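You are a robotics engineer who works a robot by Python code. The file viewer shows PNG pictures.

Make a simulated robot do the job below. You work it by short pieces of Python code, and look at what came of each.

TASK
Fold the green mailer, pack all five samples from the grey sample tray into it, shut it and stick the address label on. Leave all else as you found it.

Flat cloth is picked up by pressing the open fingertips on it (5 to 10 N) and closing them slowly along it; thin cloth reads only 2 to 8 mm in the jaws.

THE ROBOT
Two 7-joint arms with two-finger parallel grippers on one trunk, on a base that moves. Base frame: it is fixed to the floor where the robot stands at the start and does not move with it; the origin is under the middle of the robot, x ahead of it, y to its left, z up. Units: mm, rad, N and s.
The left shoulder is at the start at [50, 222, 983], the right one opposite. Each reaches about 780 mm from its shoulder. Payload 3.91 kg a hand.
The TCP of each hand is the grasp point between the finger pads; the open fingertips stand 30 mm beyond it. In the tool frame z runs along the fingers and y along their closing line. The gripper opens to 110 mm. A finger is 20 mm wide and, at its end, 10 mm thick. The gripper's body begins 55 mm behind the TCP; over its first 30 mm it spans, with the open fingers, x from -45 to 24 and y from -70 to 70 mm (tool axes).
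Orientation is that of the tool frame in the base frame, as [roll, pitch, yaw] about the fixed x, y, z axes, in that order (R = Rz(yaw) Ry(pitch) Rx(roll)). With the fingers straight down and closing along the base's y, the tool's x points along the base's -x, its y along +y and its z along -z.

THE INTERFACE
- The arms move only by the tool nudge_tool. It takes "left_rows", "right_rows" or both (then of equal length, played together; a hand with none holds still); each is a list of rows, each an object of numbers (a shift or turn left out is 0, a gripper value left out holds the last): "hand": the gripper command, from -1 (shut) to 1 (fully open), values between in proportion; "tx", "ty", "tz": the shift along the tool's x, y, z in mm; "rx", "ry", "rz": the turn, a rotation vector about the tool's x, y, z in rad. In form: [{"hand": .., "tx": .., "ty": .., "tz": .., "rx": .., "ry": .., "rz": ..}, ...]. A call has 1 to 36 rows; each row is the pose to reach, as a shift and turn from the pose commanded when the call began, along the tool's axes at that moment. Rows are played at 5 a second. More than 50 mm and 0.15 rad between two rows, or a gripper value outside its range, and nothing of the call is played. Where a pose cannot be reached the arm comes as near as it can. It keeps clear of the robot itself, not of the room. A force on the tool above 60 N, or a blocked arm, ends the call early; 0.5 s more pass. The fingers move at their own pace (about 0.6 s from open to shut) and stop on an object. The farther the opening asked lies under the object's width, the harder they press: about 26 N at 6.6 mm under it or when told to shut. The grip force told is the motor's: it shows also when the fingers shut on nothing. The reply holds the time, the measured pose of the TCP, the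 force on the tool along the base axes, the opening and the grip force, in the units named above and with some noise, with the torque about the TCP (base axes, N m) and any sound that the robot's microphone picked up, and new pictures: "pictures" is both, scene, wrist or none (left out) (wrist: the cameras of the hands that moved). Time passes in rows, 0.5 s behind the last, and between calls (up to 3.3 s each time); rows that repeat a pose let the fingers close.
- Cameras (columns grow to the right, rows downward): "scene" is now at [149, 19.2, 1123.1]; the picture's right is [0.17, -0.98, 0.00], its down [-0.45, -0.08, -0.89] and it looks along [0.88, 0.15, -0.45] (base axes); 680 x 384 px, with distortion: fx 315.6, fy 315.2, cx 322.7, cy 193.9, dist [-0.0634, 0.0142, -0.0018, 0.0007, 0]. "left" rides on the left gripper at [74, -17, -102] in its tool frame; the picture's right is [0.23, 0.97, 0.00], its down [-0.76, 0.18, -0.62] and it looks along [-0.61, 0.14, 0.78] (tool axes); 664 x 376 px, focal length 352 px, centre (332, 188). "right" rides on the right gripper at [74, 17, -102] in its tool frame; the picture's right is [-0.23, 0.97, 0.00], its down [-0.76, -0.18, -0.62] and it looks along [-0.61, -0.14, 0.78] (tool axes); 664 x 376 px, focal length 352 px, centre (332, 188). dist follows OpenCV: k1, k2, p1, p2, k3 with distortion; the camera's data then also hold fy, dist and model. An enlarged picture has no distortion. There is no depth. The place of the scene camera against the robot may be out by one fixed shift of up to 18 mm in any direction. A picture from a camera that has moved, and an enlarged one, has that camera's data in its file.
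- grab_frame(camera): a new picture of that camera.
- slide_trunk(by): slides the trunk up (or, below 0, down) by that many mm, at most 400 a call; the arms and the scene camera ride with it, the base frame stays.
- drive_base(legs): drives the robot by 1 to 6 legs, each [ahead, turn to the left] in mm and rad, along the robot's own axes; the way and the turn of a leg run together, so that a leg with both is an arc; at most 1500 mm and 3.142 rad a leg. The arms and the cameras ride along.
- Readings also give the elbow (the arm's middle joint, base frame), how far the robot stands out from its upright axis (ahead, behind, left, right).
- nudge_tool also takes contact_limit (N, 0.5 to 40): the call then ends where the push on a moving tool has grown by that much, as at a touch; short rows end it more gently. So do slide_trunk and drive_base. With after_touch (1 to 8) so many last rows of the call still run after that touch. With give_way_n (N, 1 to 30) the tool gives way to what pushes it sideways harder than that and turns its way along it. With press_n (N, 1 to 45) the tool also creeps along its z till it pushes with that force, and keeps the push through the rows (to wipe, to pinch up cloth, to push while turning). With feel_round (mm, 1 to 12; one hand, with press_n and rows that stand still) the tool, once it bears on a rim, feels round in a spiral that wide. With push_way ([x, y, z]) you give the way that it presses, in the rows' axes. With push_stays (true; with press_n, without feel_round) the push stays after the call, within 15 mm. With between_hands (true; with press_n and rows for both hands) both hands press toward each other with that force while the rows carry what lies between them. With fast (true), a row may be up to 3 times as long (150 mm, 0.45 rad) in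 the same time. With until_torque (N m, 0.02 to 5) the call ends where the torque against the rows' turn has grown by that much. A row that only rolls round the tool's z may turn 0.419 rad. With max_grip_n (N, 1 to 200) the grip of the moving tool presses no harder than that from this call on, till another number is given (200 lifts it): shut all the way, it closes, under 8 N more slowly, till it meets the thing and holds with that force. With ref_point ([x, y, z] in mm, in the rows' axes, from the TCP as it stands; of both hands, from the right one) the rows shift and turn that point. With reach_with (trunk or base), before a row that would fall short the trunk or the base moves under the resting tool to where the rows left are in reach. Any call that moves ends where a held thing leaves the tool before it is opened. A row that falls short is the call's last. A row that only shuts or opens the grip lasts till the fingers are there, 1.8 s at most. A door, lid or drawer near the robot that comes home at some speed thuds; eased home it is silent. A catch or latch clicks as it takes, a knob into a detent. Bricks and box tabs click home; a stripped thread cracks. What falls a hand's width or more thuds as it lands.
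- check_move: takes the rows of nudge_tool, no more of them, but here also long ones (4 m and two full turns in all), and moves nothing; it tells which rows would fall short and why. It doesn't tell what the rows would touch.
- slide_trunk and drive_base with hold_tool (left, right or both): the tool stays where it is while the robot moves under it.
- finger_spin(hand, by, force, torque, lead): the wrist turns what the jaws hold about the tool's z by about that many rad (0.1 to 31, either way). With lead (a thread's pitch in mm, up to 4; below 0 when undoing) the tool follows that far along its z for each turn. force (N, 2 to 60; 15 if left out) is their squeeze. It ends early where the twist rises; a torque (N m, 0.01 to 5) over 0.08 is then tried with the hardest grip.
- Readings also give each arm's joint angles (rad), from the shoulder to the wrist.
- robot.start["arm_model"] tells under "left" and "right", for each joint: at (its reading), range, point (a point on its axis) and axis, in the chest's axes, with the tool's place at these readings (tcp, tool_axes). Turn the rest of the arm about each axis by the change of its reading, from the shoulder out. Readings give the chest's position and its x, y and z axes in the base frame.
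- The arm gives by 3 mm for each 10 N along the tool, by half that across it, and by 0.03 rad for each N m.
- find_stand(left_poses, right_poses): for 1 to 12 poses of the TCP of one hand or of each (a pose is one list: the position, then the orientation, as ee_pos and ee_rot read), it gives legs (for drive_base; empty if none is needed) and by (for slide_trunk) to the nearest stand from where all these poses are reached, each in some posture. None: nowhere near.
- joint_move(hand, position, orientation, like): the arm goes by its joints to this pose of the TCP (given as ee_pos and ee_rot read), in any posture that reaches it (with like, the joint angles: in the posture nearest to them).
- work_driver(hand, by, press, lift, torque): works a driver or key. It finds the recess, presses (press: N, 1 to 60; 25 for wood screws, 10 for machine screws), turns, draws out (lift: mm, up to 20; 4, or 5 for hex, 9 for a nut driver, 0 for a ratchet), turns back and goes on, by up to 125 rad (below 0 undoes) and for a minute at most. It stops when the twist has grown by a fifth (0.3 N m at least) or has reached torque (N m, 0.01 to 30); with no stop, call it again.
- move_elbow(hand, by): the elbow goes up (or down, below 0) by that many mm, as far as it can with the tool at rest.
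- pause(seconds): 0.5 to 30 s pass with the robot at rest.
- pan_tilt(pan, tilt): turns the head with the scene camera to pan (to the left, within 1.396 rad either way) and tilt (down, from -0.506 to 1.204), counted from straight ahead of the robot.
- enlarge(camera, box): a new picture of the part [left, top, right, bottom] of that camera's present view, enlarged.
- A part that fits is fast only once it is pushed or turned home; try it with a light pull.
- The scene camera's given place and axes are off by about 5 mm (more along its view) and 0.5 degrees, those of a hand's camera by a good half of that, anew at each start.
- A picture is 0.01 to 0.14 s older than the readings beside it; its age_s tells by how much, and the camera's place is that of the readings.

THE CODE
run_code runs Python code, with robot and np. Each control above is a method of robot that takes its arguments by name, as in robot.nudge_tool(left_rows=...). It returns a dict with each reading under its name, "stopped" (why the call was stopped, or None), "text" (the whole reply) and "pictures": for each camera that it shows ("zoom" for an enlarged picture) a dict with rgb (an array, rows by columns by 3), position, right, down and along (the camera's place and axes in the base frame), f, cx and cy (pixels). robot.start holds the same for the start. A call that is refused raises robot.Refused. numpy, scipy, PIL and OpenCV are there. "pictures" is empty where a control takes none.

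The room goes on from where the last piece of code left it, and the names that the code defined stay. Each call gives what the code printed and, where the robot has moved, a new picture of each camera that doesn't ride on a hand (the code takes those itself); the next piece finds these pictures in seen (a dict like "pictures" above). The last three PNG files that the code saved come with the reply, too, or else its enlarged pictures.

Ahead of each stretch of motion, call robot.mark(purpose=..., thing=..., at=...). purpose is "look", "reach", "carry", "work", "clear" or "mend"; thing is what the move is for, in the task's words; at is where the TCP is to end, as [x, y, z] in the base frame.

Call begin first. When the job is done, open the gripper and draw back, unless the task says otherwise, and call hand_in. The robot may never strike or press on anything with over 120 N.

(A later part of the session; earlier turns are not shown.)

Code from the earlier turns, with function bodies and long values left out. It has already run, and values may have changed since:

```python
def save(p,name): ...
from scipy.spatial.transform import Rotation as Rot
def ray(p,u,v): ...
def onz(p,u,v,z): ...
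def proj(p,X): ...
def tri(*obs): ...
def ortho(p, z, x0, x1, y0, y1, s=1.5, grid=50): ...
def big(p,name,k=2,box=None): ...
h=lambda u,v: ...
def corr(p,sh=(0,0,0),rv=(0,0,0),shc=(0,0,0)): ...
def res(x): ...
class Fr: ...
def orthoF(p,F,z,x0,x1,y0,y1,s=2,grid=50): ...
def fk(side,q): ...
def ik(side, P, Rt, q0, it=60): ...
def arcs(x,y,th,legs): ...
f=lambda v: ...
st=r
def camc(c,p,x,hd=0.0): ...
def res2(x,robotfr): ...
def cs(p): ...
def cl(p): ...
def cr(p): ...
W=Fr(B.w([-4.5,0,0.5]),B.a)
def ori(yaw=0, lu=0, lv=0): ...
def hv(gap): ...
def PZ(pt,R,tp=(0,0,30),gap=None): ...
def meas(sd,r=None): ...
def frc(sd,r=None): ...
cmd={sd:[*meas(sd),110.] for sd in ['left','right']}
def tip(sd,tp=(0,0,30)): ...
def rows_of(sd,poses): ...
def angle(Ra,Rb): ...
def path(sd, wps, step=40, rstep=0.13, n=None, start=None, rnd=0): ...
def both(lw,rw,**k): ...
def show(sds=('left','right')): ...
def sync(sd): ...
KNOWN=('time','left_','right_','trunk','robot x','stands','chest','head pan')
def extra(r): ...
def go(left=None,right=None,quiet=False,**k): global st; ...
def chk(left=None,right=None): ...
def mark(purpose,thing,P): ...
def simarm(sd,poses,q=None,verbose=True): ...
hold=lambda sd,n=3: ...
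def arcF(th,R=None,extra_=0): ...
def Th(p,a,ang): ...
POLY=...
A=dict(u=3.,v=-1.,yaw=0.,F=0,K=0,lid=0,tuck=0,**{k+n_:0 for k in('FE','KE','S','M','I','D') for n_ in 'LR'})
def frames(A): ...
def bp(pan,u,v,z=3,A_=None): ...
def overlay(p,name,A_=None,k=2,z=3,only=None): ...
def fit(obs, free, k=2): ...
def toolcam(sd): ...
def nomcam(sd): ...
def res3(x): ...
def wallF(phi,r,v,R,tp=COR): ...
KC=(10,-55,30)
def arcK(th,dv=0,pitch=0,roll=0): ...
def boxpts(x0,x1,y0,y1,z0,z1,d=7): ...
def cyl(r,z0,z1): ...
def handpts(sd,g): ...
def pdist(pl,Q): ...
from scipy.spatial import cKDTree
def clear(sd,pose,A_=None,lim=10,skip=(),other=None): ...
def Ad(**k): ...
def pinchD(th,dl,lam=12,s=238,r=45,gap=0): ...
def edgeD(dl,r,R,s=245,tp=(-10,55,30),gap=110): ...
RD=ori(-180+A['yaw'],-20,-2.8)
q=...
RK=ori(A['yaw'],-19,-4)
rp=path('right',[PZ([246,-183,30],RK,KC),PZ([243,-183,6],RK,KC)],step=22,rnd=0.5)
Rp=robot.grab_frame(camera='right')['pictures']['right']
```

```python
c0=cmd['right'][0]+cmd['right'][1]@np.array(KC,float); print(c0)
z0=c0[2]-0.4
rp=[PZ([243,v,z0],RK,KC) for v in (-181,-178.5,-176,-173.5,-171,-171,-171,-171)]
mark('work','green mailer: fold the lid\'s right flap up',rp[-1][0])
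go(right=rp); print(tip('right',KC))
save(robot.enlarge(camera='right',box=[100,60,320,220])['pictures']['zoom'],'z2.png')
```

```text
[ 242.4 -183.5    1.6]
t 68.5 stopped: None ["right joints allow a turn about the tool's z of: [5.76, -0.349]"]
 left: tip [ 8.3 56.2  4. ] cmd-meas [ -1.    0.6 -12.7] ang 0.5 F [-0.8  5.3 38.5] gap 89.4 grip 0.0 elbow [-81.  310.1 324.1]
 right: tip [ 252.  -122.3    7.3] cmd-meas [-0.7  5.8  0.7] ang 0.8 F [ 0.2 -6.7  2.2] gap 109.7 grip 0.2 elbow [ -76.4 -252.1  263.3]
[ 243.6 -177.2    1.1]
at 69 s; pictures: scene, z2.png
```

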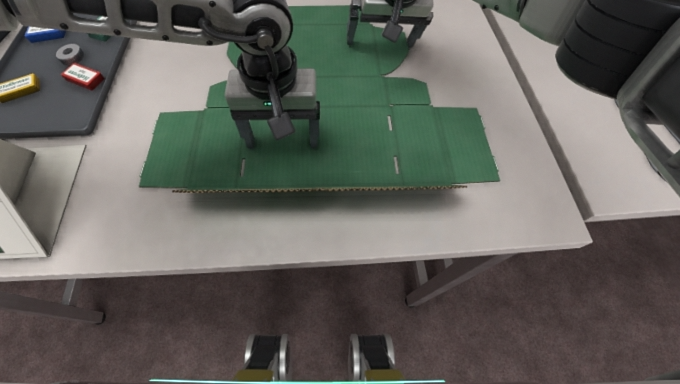

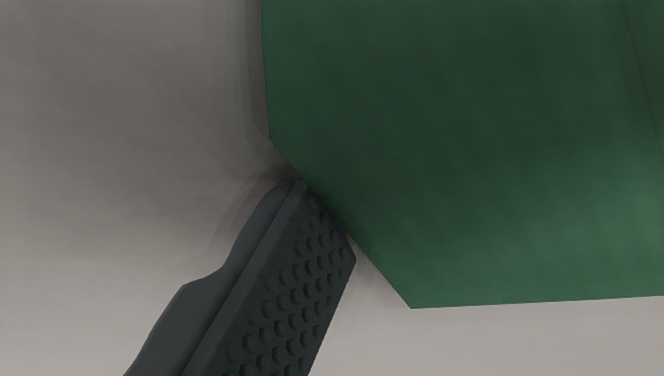

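```python
def Rx(d): return Rot.from_euler('x',d,degrees=True).as_matrix()
def flapP(dl,psi,intf,r=63,lam=19,gap=110):
    t=np.radians(dl); return PZ([243,-114.3-r*np.cos(t)+intf,z0+r*np.sin(t)],Rx(psi)@ori(A['yaw'],-lam,0),(10,-gap/2,30),gap)
rp=[flapP(d,p,i) for d,p,i in [(1,4,6.5),(3.5,4.5,6.7),(7,6,6.8),(11,9,6.8),(16,13,6.7),(21,17,6.5),(26,21,6.2),(31,25,6)]]
go(right=rp+[rp[-1]]*3); print(tip('right',KC))
Rp=robot.grab_frame(camera='right')['pictures']['right']; big(Rp,'z2.png')
Zc=robot.enlarge(camera='scene',box=[280,0,500,130])['pictures']['zoom']; overlay(cs(Zc),'z1.png',Ad(DR=31))
```

```text
t 70.8 stopped: None ["right joints allow a turn about the tool's z of: [5.76, -0.175]"]
 left: tip [ 7.1 56.6  3.4] cmd-meas [  0.3   0.2 -12.1] ang 0.6 F [-1.7  4.8 39.3] gap 89.4 grip 0.0 elbow [-81.  310.1 324.1]
 right: tip [ 253.  -117.1   58.6] cmd-meas [-1.   3.3  1. ] ang 0.3 F [ 0.9 -3.3 -0.1] gap 109.7 grip 0.0 elbow [ -84.1 -303.8  267.3]
[ 244.  -165.8   32.8]
at 71 s; pictures: scene, z2.png, z1.png
```

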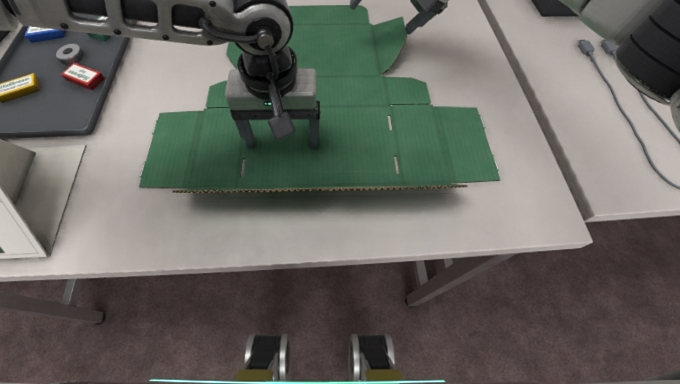

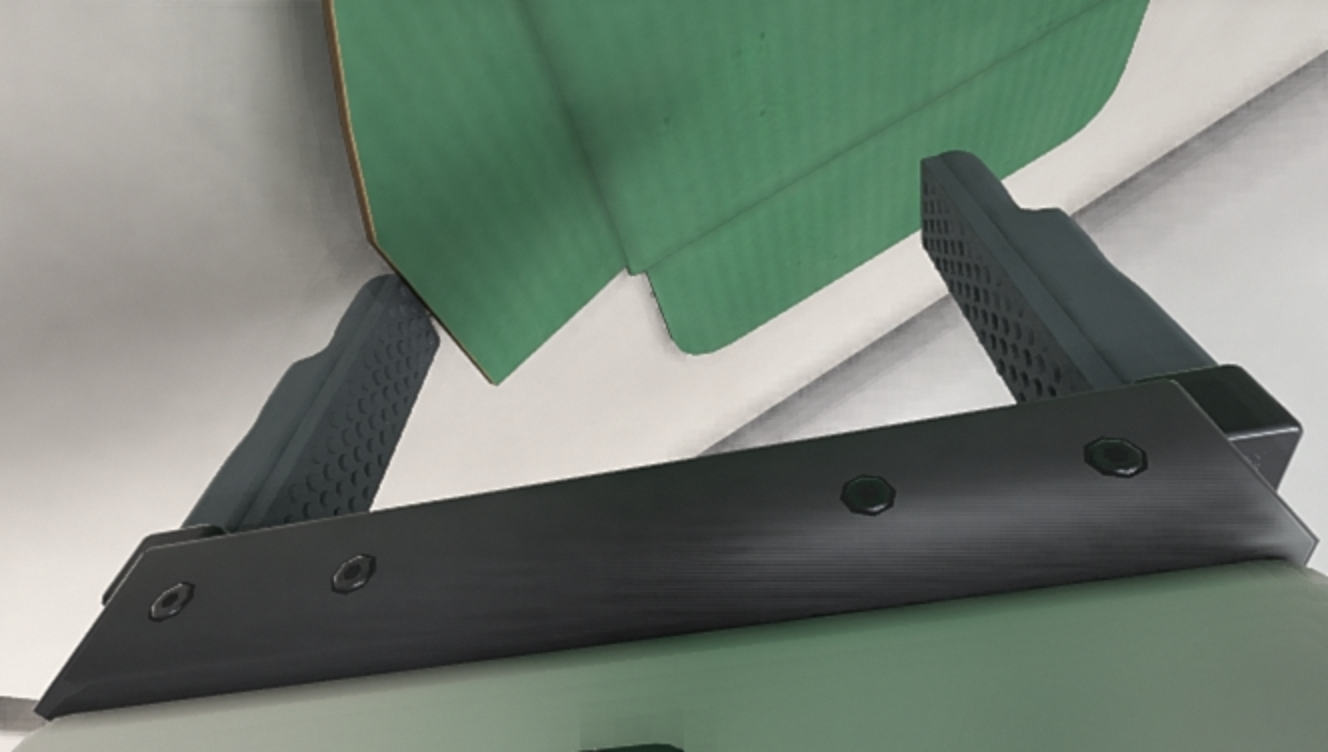

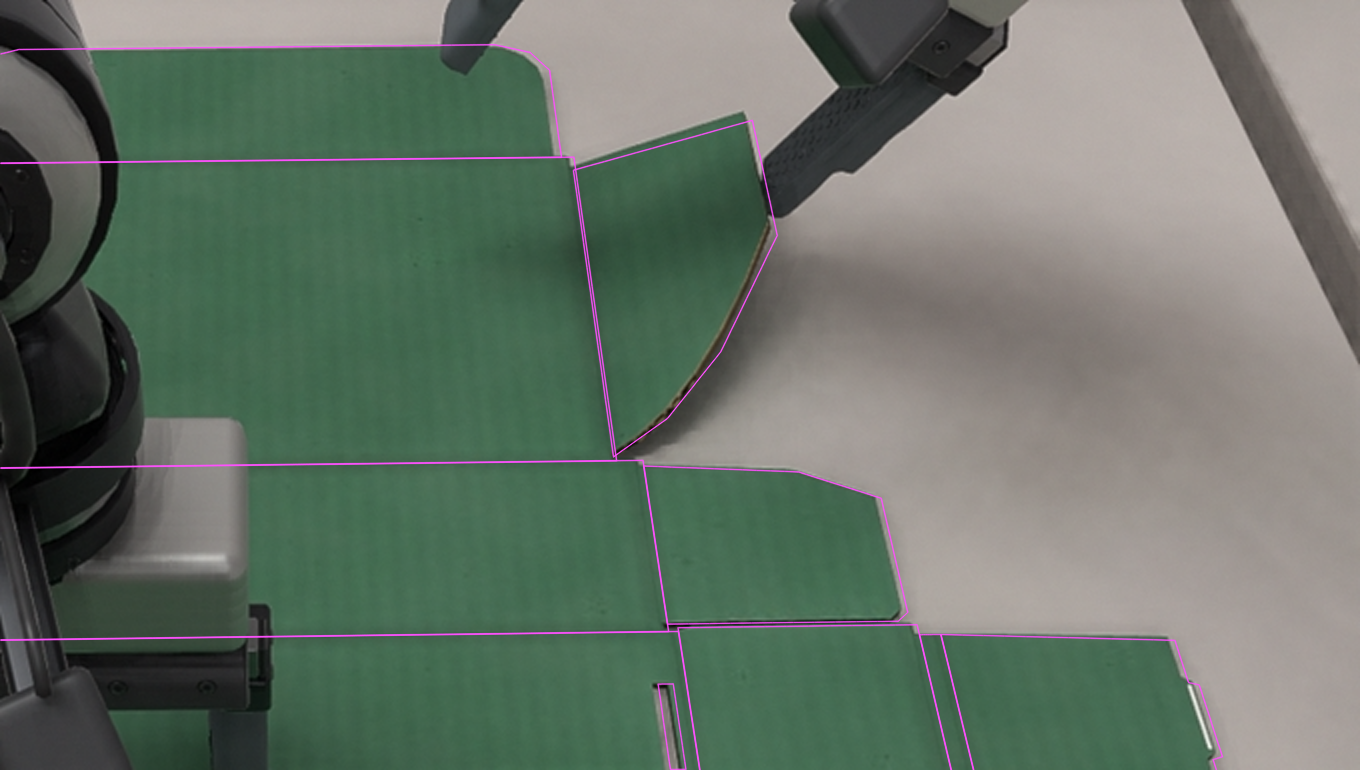

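```python
seq=[(35,30,5,63,110),(39,35,3.5,63,110),(43,40,2,61,104),(45,42,1,56,92),(45.5,42,0.5,50,77),(45.5,42,0.5,45,62),(45.5,42,0.5,41,47),(45.5,42,0.5,39,33),(45.5,42,0.5,39,20),(45.5,42,0.5,39,10),(45.5,42,0.5,39,3)]
rp=[flapP(d,p,i,r,17,g) for d,p,i,r,g in seq]; rp+=[(rp[-1][0],rp[-1][1],0)]*2
chk(right=rp); print(clear('right',rp[-1],Ad(DR=48),skip=('DR',)))
mark('reach',"green mailer: pinch the lid's right flap",rp[-1][0])
go(right=rp); print(tip('right'))
Rp=robot.grab_frame(camera='right')['pictures']['right']; overlay(cr(Rp),'z2.png',Ad(DR=48))
Zc=robot.enlarge(camera='scene',box=[280,0,500,130])['pictures']['zoom']; overlay(cs(Zc),'z1.png',Ad(DR=48))
```

```text
right hand would fall short: row 7, 8, 9, 10, 11, 12, 13 (row 7: joint 7 at its end (1 is at the shoulder); short by 8.0 mm and 0.0 rad; another posture of the arm reaches the last pose; with reach_with the robot looks for a place from which the rows are in reach)
[]
t 72.5 stopped: None ['right hand out of reach, approached as far as the arm can: row 7 (row 7: joint 7 at its end (1 is at the shoulder); short by 8.0 mm and 0.0 rad)', "right joints allow a turn about the tool's z of: [5.934, 0.0]"]
 left: tip [ 7.1 56.6  3.4] cmd-meas [  0.3   0.2 -12.1] ang 0.6 F [-1.6  4.  37.8] gap 89.4 grip 0.1 elbow [-81.  310.1 324.1]
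 right: tip [ 252.9 -125.5   54. ] cmd-meas [ -0.3 -16.5 -21.7] ang 0.3 F [ 1.  -1.4 -0.6] gap 47.0 grip 0.9 elbow [ -96.7 -298.5  220.8]
[ 252.9 -125.5   54. ]
at 72 s; pictures: scene, z2.png, z1.png
```

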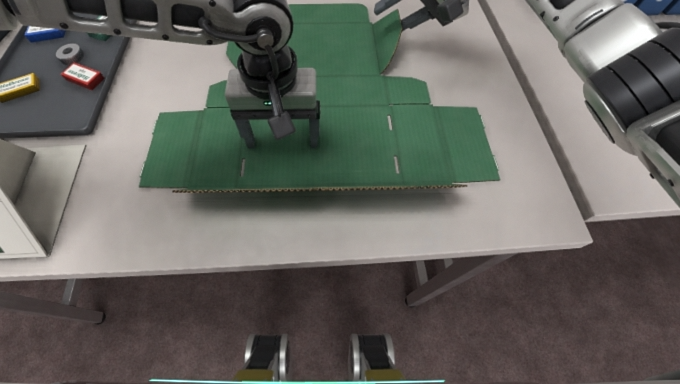

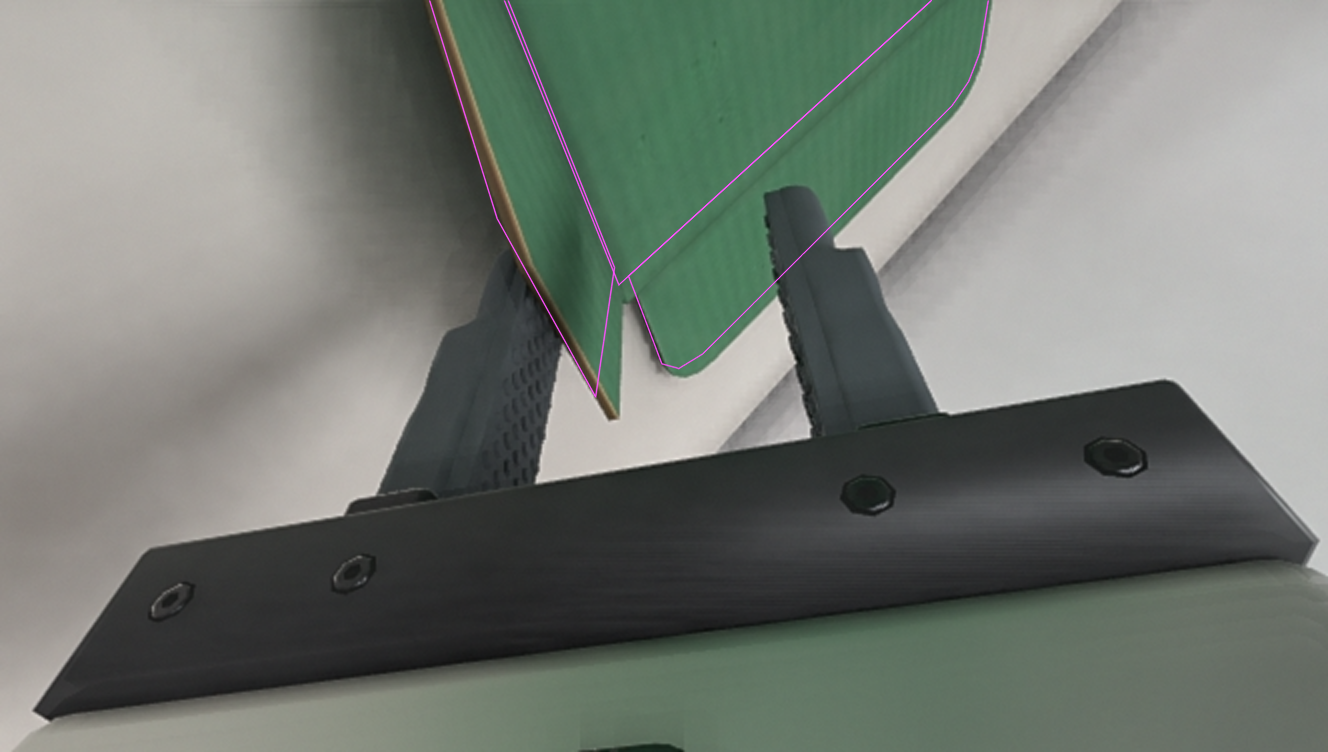

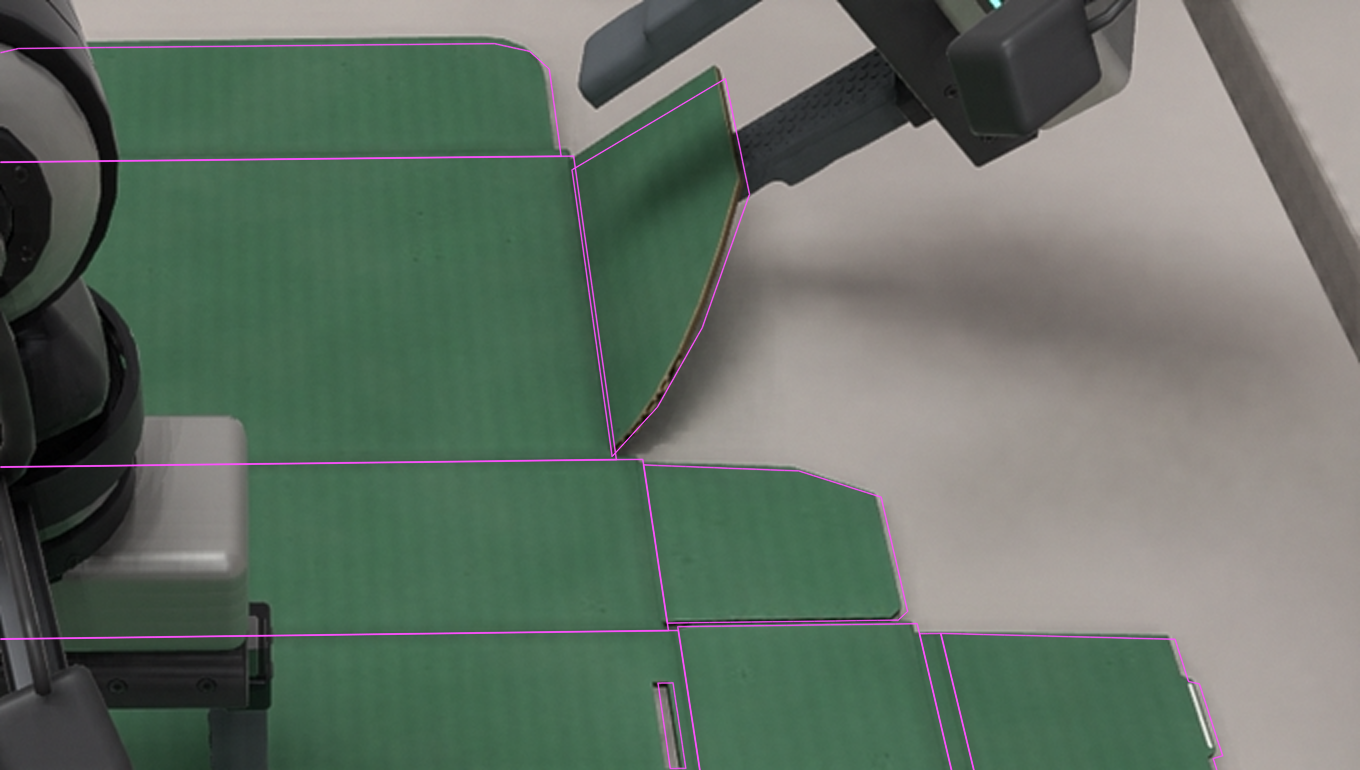

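```python
sync('right'); cmd['right'][2]=47.; print(st['right_joint angles'])
def chk(left=None,right=None,strict=True):
    a={}
    if left is not None: a['left_rows']=rows_of('left',left)
    if right is not None: a['right_rows']=rows_of('right',right)
    t=robot.check_move(**a)['text']
    if 'every row' not in t:
        print(t)
        if strict: raise RuntimeError('out of reach')
        return False
    return True
_go=go
def go(left=None,right=None,check=True,**k):
    if check: chk(left,right)
    r=_go(left,right,**k)
    if 'out of reach' in r['text']:
        for sd in('left','right'):
            if sd+' hand out of reach' in r['text']: sync(sd)
    return r
KNOWN=KNOWN+('left joints allow','right joints allow')
def pinchD(th,dl,lam=17,s=246,r=42,gap=0,off=0):
    a=Ad(K=th,DR=dl,lid=0); T=frames(a)['DR']; l=np.radians(lam)
    zt=np.array([np.sin(l),np.cos(l),0]); xt=-np.array([np.cos(l),-np.sin(l),0]); R=T[:3,:3]@np.array([xt,np.cross(zt,xt),zt]).T
    return PZ((T@[s,-114-r,1.5+off,1])[:3],R,(0,0,30),gap),a
for d0,d1,lam in [(62,62,17),(65,75,17),(70,80,17),(75,90,17),(70,80,25)]:
    ps=[pinchD(0,d0,lam)[0]]+[pinchD(t,np.interp(t,[0,40],[d0,d1]),lam)[0] for t in range(5,81,5)]
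    print(d0,d1,lam,chk(right=ps,strict=False)); q=simarm('right',ps[:1]); simarm('right',ps,q)
```

```text
[1.15, 0.312, -0.824, 0.641, -1.602, 1.168, -3.014]
62 62 17 True
right q [1.21, 0.29, -0.97, 0.67, -1.77, 1.17, -2.89] elbow [ -93.7 -290.   233.9] wrist [ 188.4 -229.3  224.4]
right q [-0.05, 0.51, -0.28, 2.15, -2.84, 0.19, -2.86] elbow [-362.1 -362.8   64.5] wrist [-116.3 -232.7  141.9]
right hand would fall short: row 11, 12, 13, 14, 15, 16, 17 (row 11: joint 5 at its end (1 is at the shoulder); short by 7.0 mm and 0.035 rad; another posture of the arm reaches the last pose; with reach_with the robot looks for a place from which the rows are in reach)
65 75 17 False
right q [1.22, 0.28, -1.0, 0.68, -1.8, 1.18, -2.85] elbow [ -91.9 -287.4  237.4] wrist [ 188.2 -217.5  230.4]
short [ 133.9 -129.8  167. ] 27 0.06
short [ 119.3 -129.9  170.7] 11 0.06
short [ 104.4 -130.1  173.1] 13 0.07
short [  89.4 -130.3  174.2] 15 0.08
short [  74.3 -130.4  174. ] 18 0.1
short [  59.3 -130.6  172.5] 22 0.11
short [  44.5 -130.8  169.7] 26 0.13
right q [-0.09, 0.36, -0.19, 2.21, -2.84, 0.33, -2.98] elbow [-375.  -323.6   46.9] wrist [-125.4 -225.3  153.6]
right hand would fall short: row 11, 12, 13, 14, 15, 16, 17 (row 11: joint 5 at its end (1 is at the shoulder); short by 12.0 mm and 0.07 rad; another posture of the arm reaches the last pose; with reach_with the robot looks for a place from which the rows are in reach)
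70 80 17 False
right q [1.25, 0.26, -1.06, 0.69, -1.86, 1.19, -2.79] elbow [ -88.2 -280.3  243.9] wrist [ 188.2 -197.2  238.7]
short [ 132.8 -123.8  167.8] 17 0.07
short [ 118.2 -123.9  171.5] 20 0.12
short [ 103.2 -124.1  173.8] 29 0.15
short [  88.1 -124.3  174.8] 38 0.17
short [  73.  -124.4  174.5] 47 0.19
short [  58.  -124.6  172.8] 54 0.2
short [  43.2 -124.7  169.9] 61 0.21
right q [2.04, -0.05, -2.55, 2.27, -2.84, 1.91, -0.39] elbow [ -96.3 -197.4  446.4] wrist [-166.5  -74.6  194.7]
right hand would fall short: row 13, 14, 15, 16, 17 (row 13: joint 3, 5 at its end (1 is at the shoulder); short by 8.0 mm and 0.052 rad; another posture of the arm reaches the last pose; with reach_with the robot looks for a place from which the rows are in reach)
75 90 17 False
right q [1.28, 0.23, -1.11, 0.69, -1.92, 1.21, -2.74] elbow [ -84.7 -271.1  250.2] wrist [ 187.9 -176.2  245.3]
short [ 102.2 -111.8  174.3] 8 0.04
short [  87.  -112.   175.2] 14 0.06
short [  71.9 -112.2  174.8] 20 0.08
short [  56.8 -112.3  173.1] 27 0.1
short [  42.  -112.5  170.1] 33 0.12
right q [1.95, -0.03, -2.55, 2.19, -2.84, 1.98, -0.45] elbow [ -86.2 -201.9  421.1] wrist [-156.2  -68.7  174.8]
right hand would fall short: row 9, 10, 11, 12, 13, 14, 15, 16, 17 (row 9: joint 5 at its end (1 is at the shoulder); short by 7.0 mm and 0.035 rad; another posture of the arm reaches the last pose; with reach_with the robot looks for a place from which the rows are in reach)
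70 80 25 False
right q [1.17, 0.37, -1.08, 0.96, -1.98, 1.07, -2.61] elbow [-103.7 -312.5  224.6] wrist [ 159.4 -193.7  228.4]
short [ 158.9 -123.2  153.2] 12 0.04
short [ 145.4 -123.4  159.2] 33 0.12
short [ 131.5 -123.5  163.9] 26 0.14
short [ 117.1 -123.7  167.4] 34 0.17
short [ 102.5 -123.8  169.6] 43 0.19
short [  87.8 -124.   170.6] 51 0.21
short [  73.1 -124.2  170.3] 58 0.22
short [  58.4 -124.3  168.7] 65 0.23
short [  43.9 -124.5  165.8] 71 0.25
right q [2.01, -0.09, -2.55, 2.21, -2.84, 1.99, -0.37] elbow [ -93.6 -184.4  436.5] wrist [-160.5  -62.4  183.5]
at 72 s; pictures: scene
```

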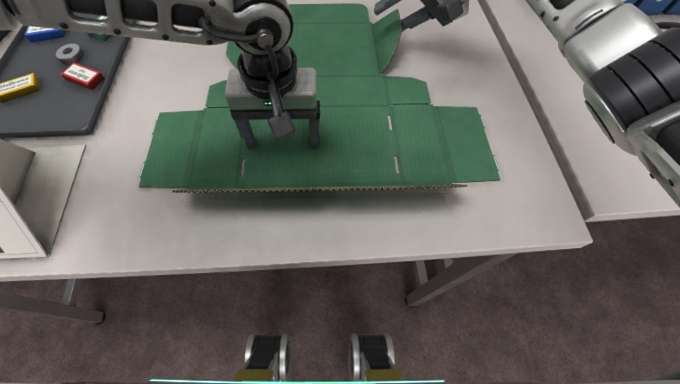

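```python
def pinchD(th,dl,lam=17,s=243,r=52,gap=0,off=0):
    a=Ad(K=th,DR=dl,lid=0); T=frames(a)['DR']; l=np.radians(lam)
    zt=np.array([np.sin(l),np.cos(l),0]); xt=-np.array([np.cos(l),-np.sin(l),0]); R=T[:3,:3]@np.array([xt,np.cross(zt,xt),zt]).T
    return PZ((T@[s,-114-r,1.5+off,1])[:3],R,(0,0,19),gap),a
for d0,d1,l1 in [(62,62,-15),(62,62,-35),(62,72,-30),(65,80,-35)]:
    th=range(0,81,5)
    pa=[pinchD(t,np.interp(t,[0,80],[d0,d1]),np.interp(t,[0,15,80],[17,17,l1])) for t in th]; ps=[p for p,a in pa]
    print(d0,d1,l1,chk(right=ps,strict=False)); q=None
    for i in range(0,17,4): q=simarm('right',ps[max(0,i-3):i+1],q)
    print(clear('right',(*ps[-1][:2],3),pa[-1][1],skip=(('f+','DR'),('f-','DR')),other=cmd['left']))
```

```text
62 62 -15 True
right q [1.21, 0.28, -0.97, 0.66, -1.77, 1.17, -2.89] elbow [ -93.5 -289.4  233.9] wrist [ 188.6 -229.1  224. ]
right q [1.07, 0.57, -0.97, 1.31, -1.93, 0.98, -2.64] elbow [-136.5 -369.6  212.2] wrist [ 113.8 -231.   250.9]
right q [1.0, 0.75, -0.95, 1.67, -2.06, 0.91, -2.55] elbow [-169.3 -412.2  213.4] wrist [  50.5 -234.5  272.4]
right q [0.9, 0.91, -0.92, 2.0, -2.28, 0.84, -2.43] elbow [-208.7 -447.   214.8] wrist [ -21.9 -235.3  275.1]
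right q [0.7, 1.05, -0.88, 2.28, -2.64, 0.79, -2.28] elbow [-254.1 -471.6  211.5] wrist [ -97.5 -233.1  255.7]
[]
62 62 -35 True
right q [1.21, 0.28, -0.97, 0.66, -1.77, 1.17, -2.89] elbow [ -93.5 -289.4  233.9] wrist [ 188.6 -229.1  224. ]
right q [1.08, 0.56, -0.97, 1.29, -1.91, 1.0, -2.66] elbow [-133.5 -366.7  214.6] wrist [ 118.6 -231.6  253.8]
right q [1.08, 0.7, -0.96, 1.57, -1.93, 1.05, -2.65] elbow [-154.1 -401.6  224.3] wrist [  71.8 -234.5  290.7]
right q [1.06, 0.84, -0.96, 1.87, -2.0, 1.09, -2.58] elbow [-179.3 -432.5  234.2] wrist [  10.7 -230.   313.1]
right q [1.03, 0.96, -0.98, 2.17, -2.16, 1.14, -2.48] elbow [-205.4 -455.9  240.9] wrist [ -59.5 -218.3  315.8]
[]
62 72 -30 True
right q [1.21, 0.28, -0.97, 0.66, -1.77, 1.17, -2.89] elbow [ -93.5 -289.4  233.9] wrist [ 188.6 -229.1  224. ]
right q [1.1, 0.56, -1.0, 1.31, -1.96, 1.02, -2.6] elbow [-131.4 -365.7  217.9] wrist [ 115.5 -221.6  257.8]
right q [1.1, 0.7, -1.01, 1.64, -2.07, 1.07, -2.49] elbow [-151.1 -400.1  228. ] wrist [  59.8 -214.2  293.8]
right q [1.08, 0.82, -1.02, 1.96, -2.23, 1.14, -2.34] elbow [-173.4 -427.4  234.8] wrist [ -10.3 -201.7  311.1]
right q [1.03, 0.9, -1.05, 2.26, -2.46, 1.26, -2.17] elbow [-193.7 -444.2  233.1] wrist [ -86.7 -185.8  304.9]
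[]
65 80 -35 True
right q [1.22, 0.28, -1.0, 0.68, -1.8, 1.17, -2.85] elbow [ -91.7 -286.8  237.4] wrist [ 188.4 -217.3  230. ]
right q [1.14, 0.54, -1.05, 1.32, -2.03, 1.06, -2.53] elbow [-125.2 -361.1  226. ] wrist [ 114.  -204.3  265.6]
right q [1.17, 0.66, -1.07, 1.64, -2.13, 1.16, -2.39] elbow [-138.7 -390.   239.1] wrist [  59.4 -190.6  304.8]
right q [1.18, 0.75, -1.1, 1.95, -2.27, 1.3, -2.22] elbow [-152.3 -410.7  247. ] wrist [  -9.  -172.3  324.1]
right q [1.16, 0.79, -1.14, 2.23, -2.43, 1.48, -2.02] elbow [-161.6 -420.   244.9] wrist [ -82.7 -152.5  319.7]
[]
at 72 s; pictures: scene
```

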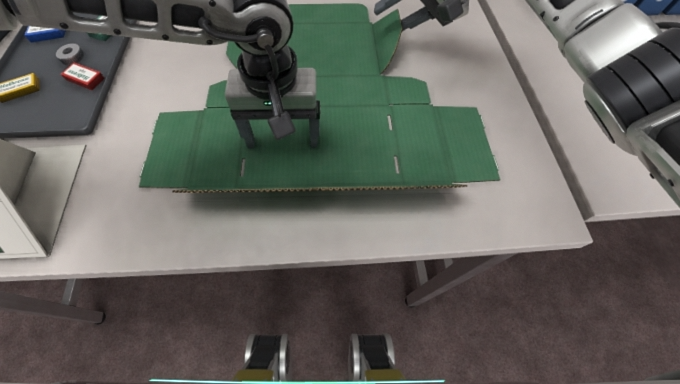

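```python
rp=[pinchD(0,d,17,r=r,gap=g,off=max(0,g/2-1.5))[0] for d,r,g in [(53,57,47),(57,55,40),(60,53,30),(62,52,20),(62,52,11),(62,52,5),(62,52,0),(62,52,0),(62,52,0)]]
print(rp[0][0]-cmd['right'][0])
mark('reach',"green mailer: pinch the lid's right flap",rp[-1][0])
go(right=rp,max_grip_n=14); print(tip('right'))
Rp=robot.grab_frame(camera='right')['pictures']['right']; overlay(cr(Rp),'z2.png',Ad(DR=62))
```

```text
[-0.7  6.5 -0.6]
t 75.2 stopped: None []
 left: tip [ 7.1 56.6  3.4] cmd-meas [  0.3   0.2 -12.1] ang 0.6 F [-1.4  5.1 38.4] gap 89.4 grip 0.0 elbow [-81.  310.1 324.1]
 right: tip [ 251.3 -130.4   39.7] cmd-meas [ 0.7  0.7 -1.5] ang 0.2 F [ 0.6 -4.   1. ] gap 2.6 grip 13.9 elbow [ -88.2 -291.8  230.8]
[ 251.3 -130.4   39.7]
at 75 s; pictures: scene, z2.png
```

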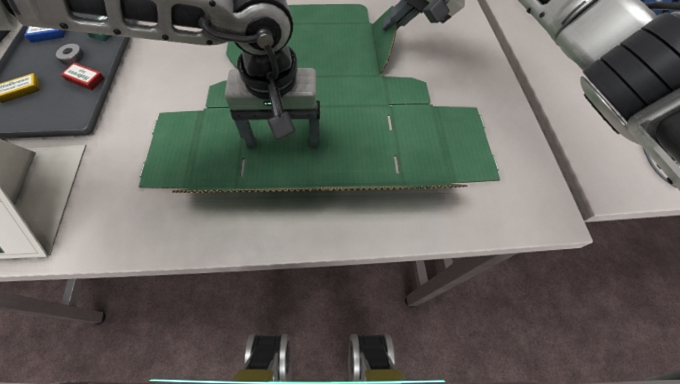

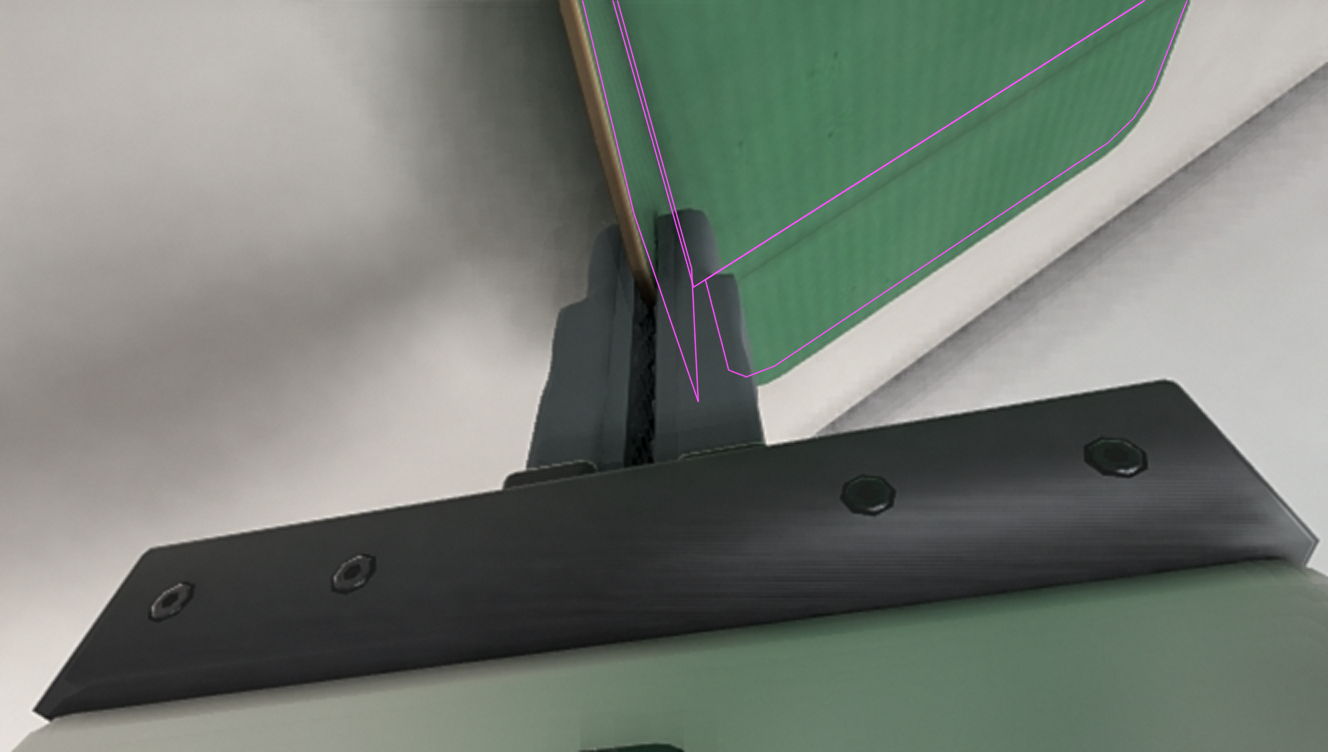

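```python
def liftK(t,dl=62):
    P,R,g=pinchD(t,dl,np.interp(t,[0,15,82],[17,17,-15]))[0]; return (P+[0,-2,0],R,0)
rp=[liftK(t) for t in (2,5,9,14,19,24,29,34,38,40,40,40)]
mark('work','green mailer: raise the back wall by the lid',rp[-1][0])
go(right=rp); print(W.R.T@np.array(st['right_wrist_torque']))
Rp=robot.grab_frame(camera='right')['pictures']['right']; overlay(cr(Rp),'z2.png',Ad(DR=62,K=40))
Zc=robot.enlarge(camera='scene',box=[180,0,500,170])['pictures']['zoom']; overlay(cs(Zc),'z1.png',Ad(DR=62,K=40))
```

```text
t 77.7 stopped: None []
 left: tip [ 7.  56.6  3.5] cmd-meas [  0.3   0.2 -12.2] ang 0.6 F [-1.6  5.  39.4] gap 89.4 grip 0.0 elbow [-81.  310.1 324.1]
 right: tip [ 185.8 -132.2  137. ] cmd-meas [ 1.9 -0.2 -1.5] ang 0.6 F [-3.  -0.9 -8.9] gap 2.2 grip 12.9 elbow [-168.1 -415.2  209.5]
[-0.2 -0.  -0. ]
at 78 s; pictures: scene, z2.png, z1.png
```

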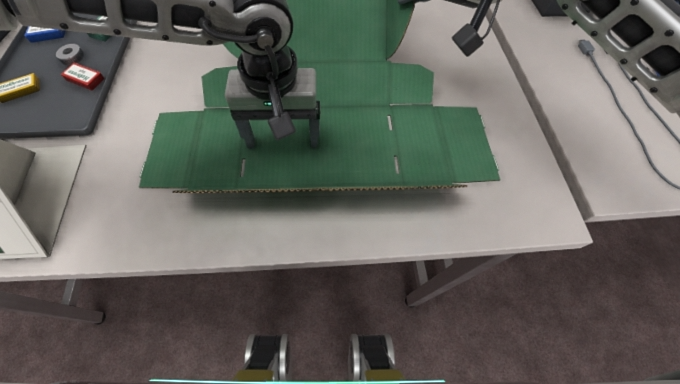

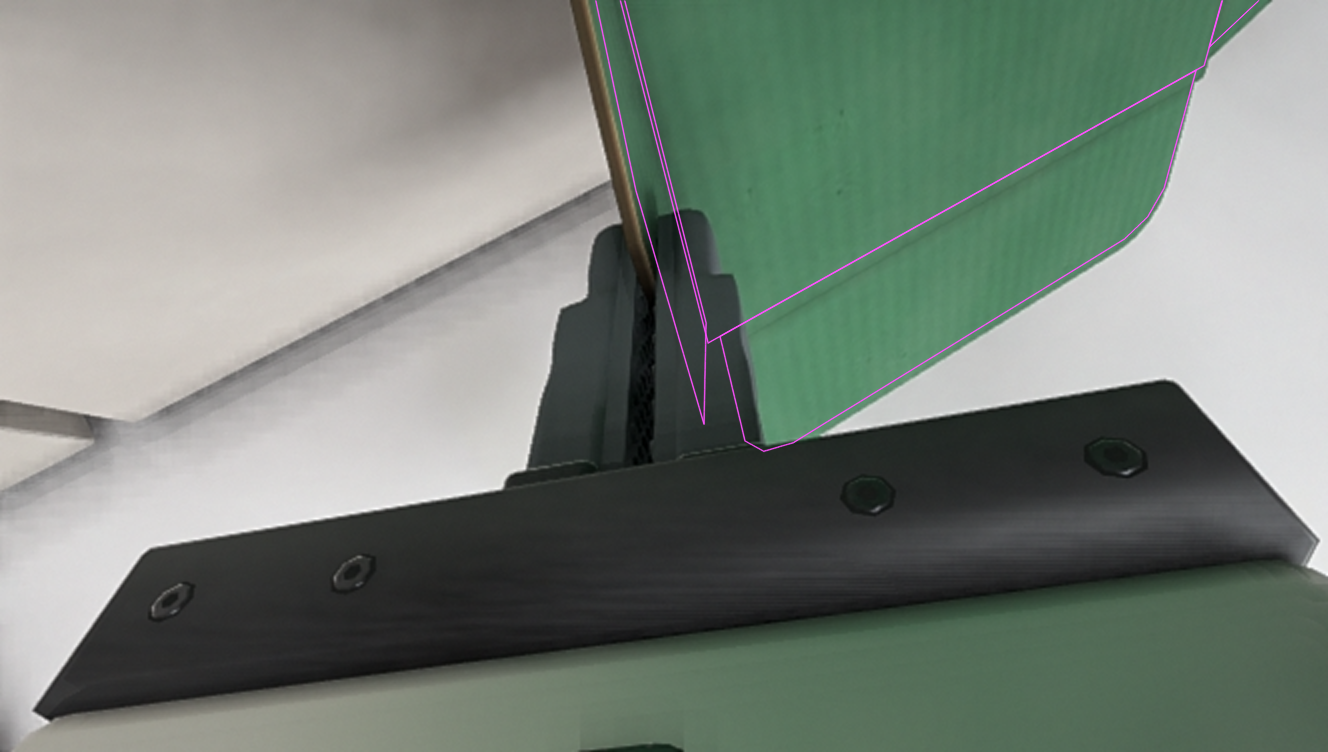

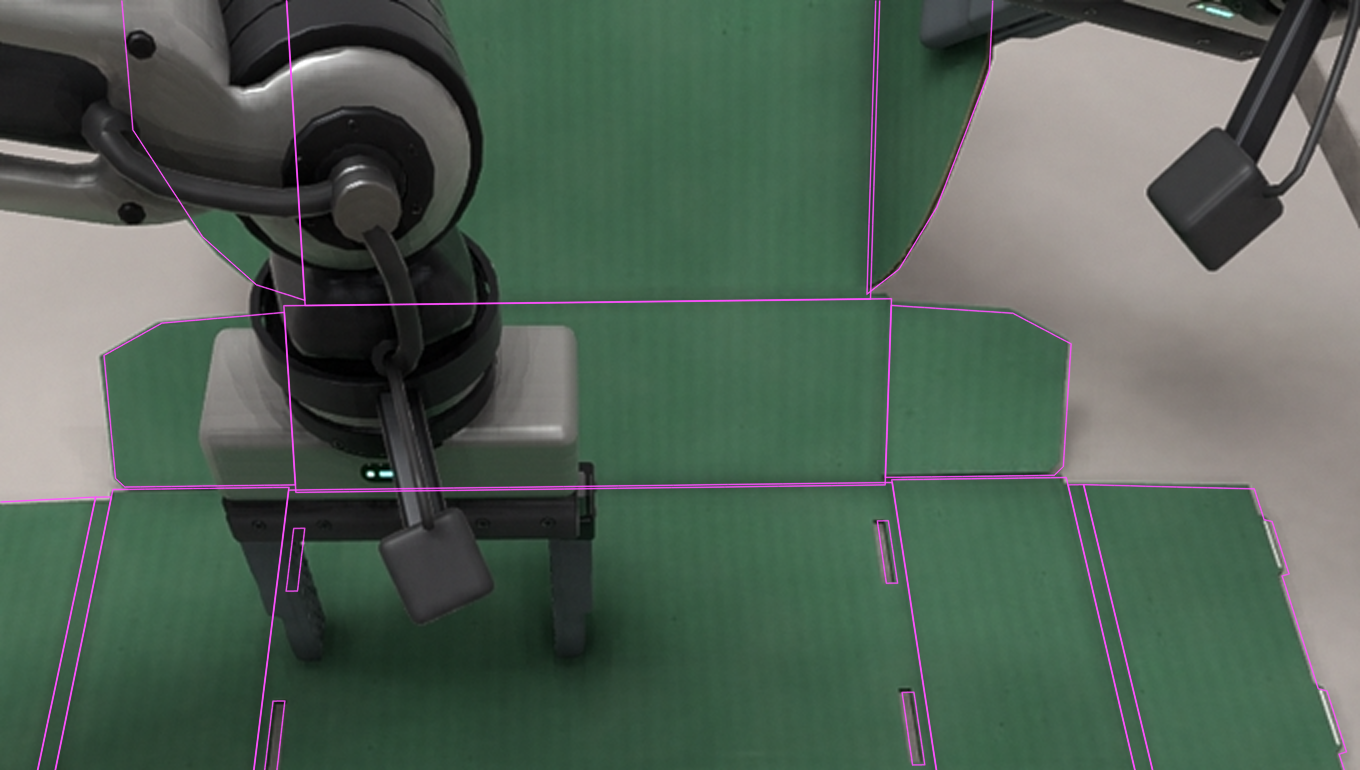

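```python
def liftK(t,dl=62,lam=None):
    P,R,g=pinchD(t,dl,np.interp(t,[0,15,84],[17,17,-15]) if lam is None else lam)[0]; a=np.radians(t+16)
    return (P+[0,-2,0]-np.interp(t,[0,40,84],[0,3,4.5])*np.array([np.cos(a),0,np.sin(a)]),R,0)
rp=[liftK(t) for t in (43,48,54,60,66,72,78,82,84,84,84)]
mark('work','green mailer: raise the back wall by the lid',rp[-1][0])
go(right=rp); print(W.R.T@np.array(st['right_wrist_torque']))
Zc=robot.enlarge(camera='scene',box=[180,0,500,170])['pictures']['zoom']; overlay(cs(Zc),'z1.png',Ad(DR=62,K=84))
```

```text
t 80.0 stopped: None []
 left: tip [ 7.  56.5  3.4] cmd-meas [  0.3   0.3 -12.1] ang 0.5 F [-1.5  4.8 40.1] gap 89.4 grip 0.1 elbow [-81.  310.1 324.1]
 right: tip [  67.  -134.9  165.4] cmd-meas [-1.2  1.  -3.5] ang 1.0 F [ 3.1 -3.8 -4.7] gap 2.2 grip 13.2 elbow [-271.6 -472.4  200.7]
[ 0.1 -0.1 -0.3]
at 80 s; pictures: scene, z1.png
```

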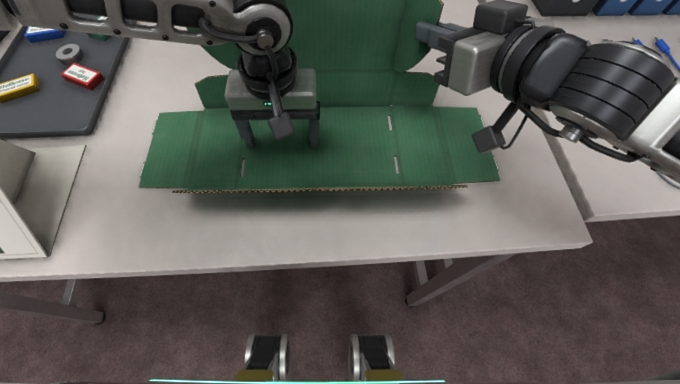

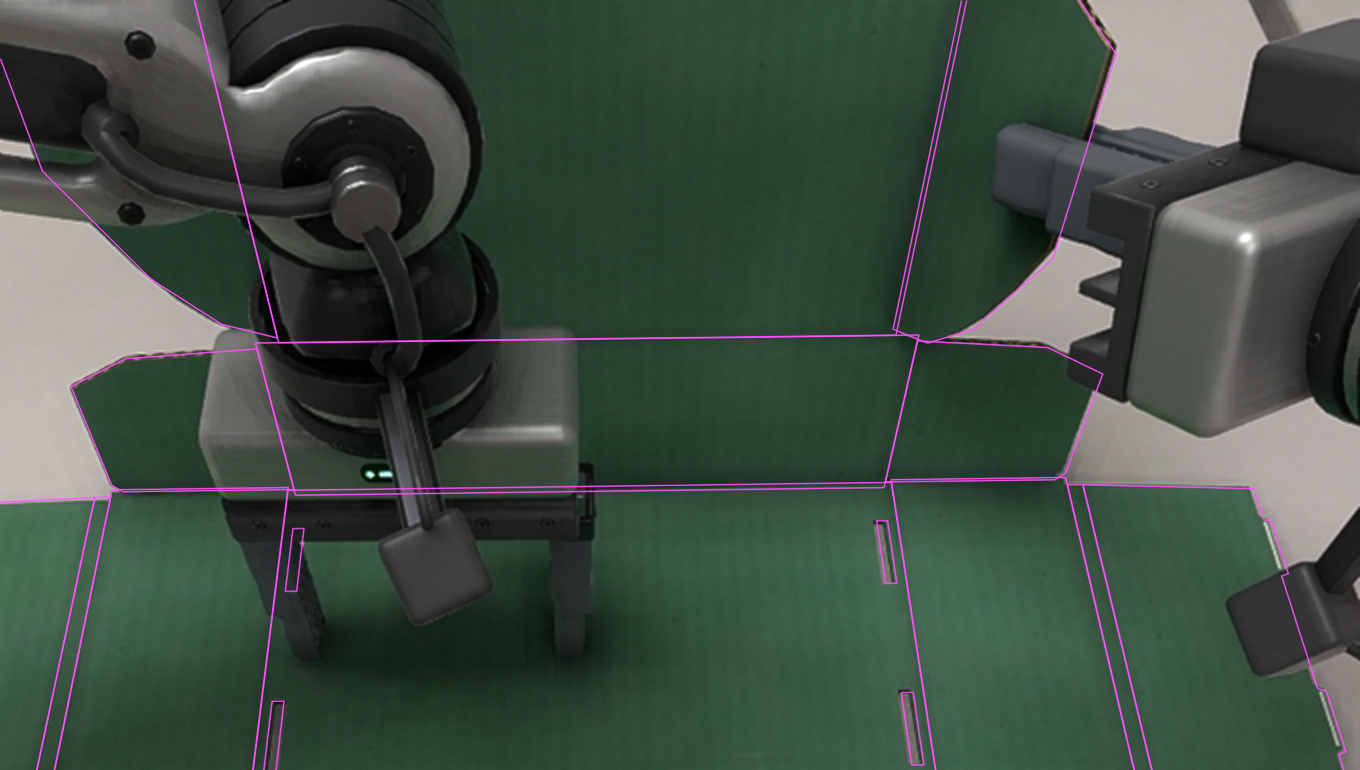

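```python
rp=[liftK(t,d,-15) for t,d in [(79,62),(71,61),(62,59),(53,57),(45,55),(39,53)]]
P,R,g=rp[-1]
rp+=[(P+R@[0,-3,-2],R,14),(P+R@[0,-8,-10],R,26),(P+R@[0,-14,-24],R,26),(P+R@[0,-18,-42],R,24)]
mark('clear',"green mailer: let the lid's flap go",rp[-1][0])
go(right=rp+[rp[-1]],max_grip_n=200)
Rp=robot.grab_frame(camera='right')['pictures']['right']; overlay(cr(Rp),'z2.png',Ad(DR=27,K=30))
Zc=robot.enlarge(camera='scene',box=[180,0,500,170])['pictures']['zoom']; overlay(cs(Zc),'z1.png',Ad(DR=27,K=30))
```

```text
right hand would fall short: row 9, 10, 11 (row 9: joint 7 at its end (1 is at the shoulder); short by 12.0 mm and 0.017 rad; another posture of the arm reaches the last pose; with reach_with the robot looks for a place from which the rows are in reach)
Traceback (most recent call last):
  File "code52", line 5, in <module>
    go(right=rp+[rp[-1]],max_grip_n=200)
    ~~^^^^^^^^^^^^^^^^^^^^^^^^^^^^^^^^^^
  File "code47", line 14, in go
    if check: chk(left,right)
              ~~~^^^^^^^^^^^^
  File "code47", line 9, in chk
    if strict: raise RuntimeError('out of reach')
               ^^^^^^^^^^^^^^^^^^^^^^^^^^^^^^^^^^
RuntimeError: out of reach
at 80 s; pictures: scene
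```

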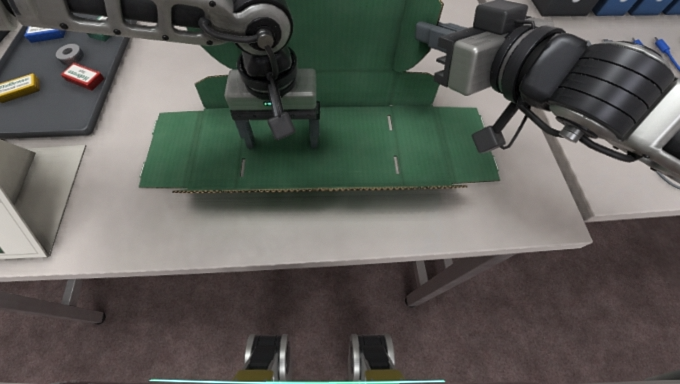

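```python
rp=[liftK(t,d,l) for t,d,l in [(79,62,-14),(71,61,-11),(62,59,-7),(53,57,-3),(45,55,1),(39,54,4)]]
P,R,g=rp[-1]
def Rzt(R,d): return R@Rot.from_euler('z',d,degrees=True).as_matrix()
rp+=[(P+R@[0,-3,-2],R,14),(P+R@[0,-8,-10],R,26),(P+R@[0,-14,-24],Rzt(R,3),26),(P+R@[0,-18,-42],Rzt(R,10),24)]
mark('clear',"green mailer: let the lid's flap go",rp[-1][0])
go(right=rp+[rp[-1]],max_grip_n=200); print(st['right_joint angles'])
Rp=robot.grab_frame(camera='right')['pictures']['right']; overlay(cr(Rp),'z2.png',Ad(DR=27,K=30))
Zc=robot.enlarge(camera='scene',box=[180,0,500,170])['pictures']['zoom']; overlay(cs(Zc),'z1.png',Ad(DR=27,K=30))
```

```text
t 83.0 stopped: None []
 left: tip [ 7.  56.4  3.4] cmd-meas [  0.3   0.4 -12.1] ang 0.5 F [-0.4  3.6 38. ] gap 89.4 grip 0.1 elbow [-80.7 315.1 323.1]
 right: tip [ 171.7 -175.5  146.1] cmd-meas [ 1.9 -0.8 -0.8] ang 0.5 F [-0.6 -0.  -0.8] gap 23.9 grip 0.1 elbow [-198.1 -448.   227.2]
[0.962, 0.899, -0.892, 1.637, -1.663, 0.846, -2.683]
at 83 s; pictures: scene, z2.png, z1.png
```

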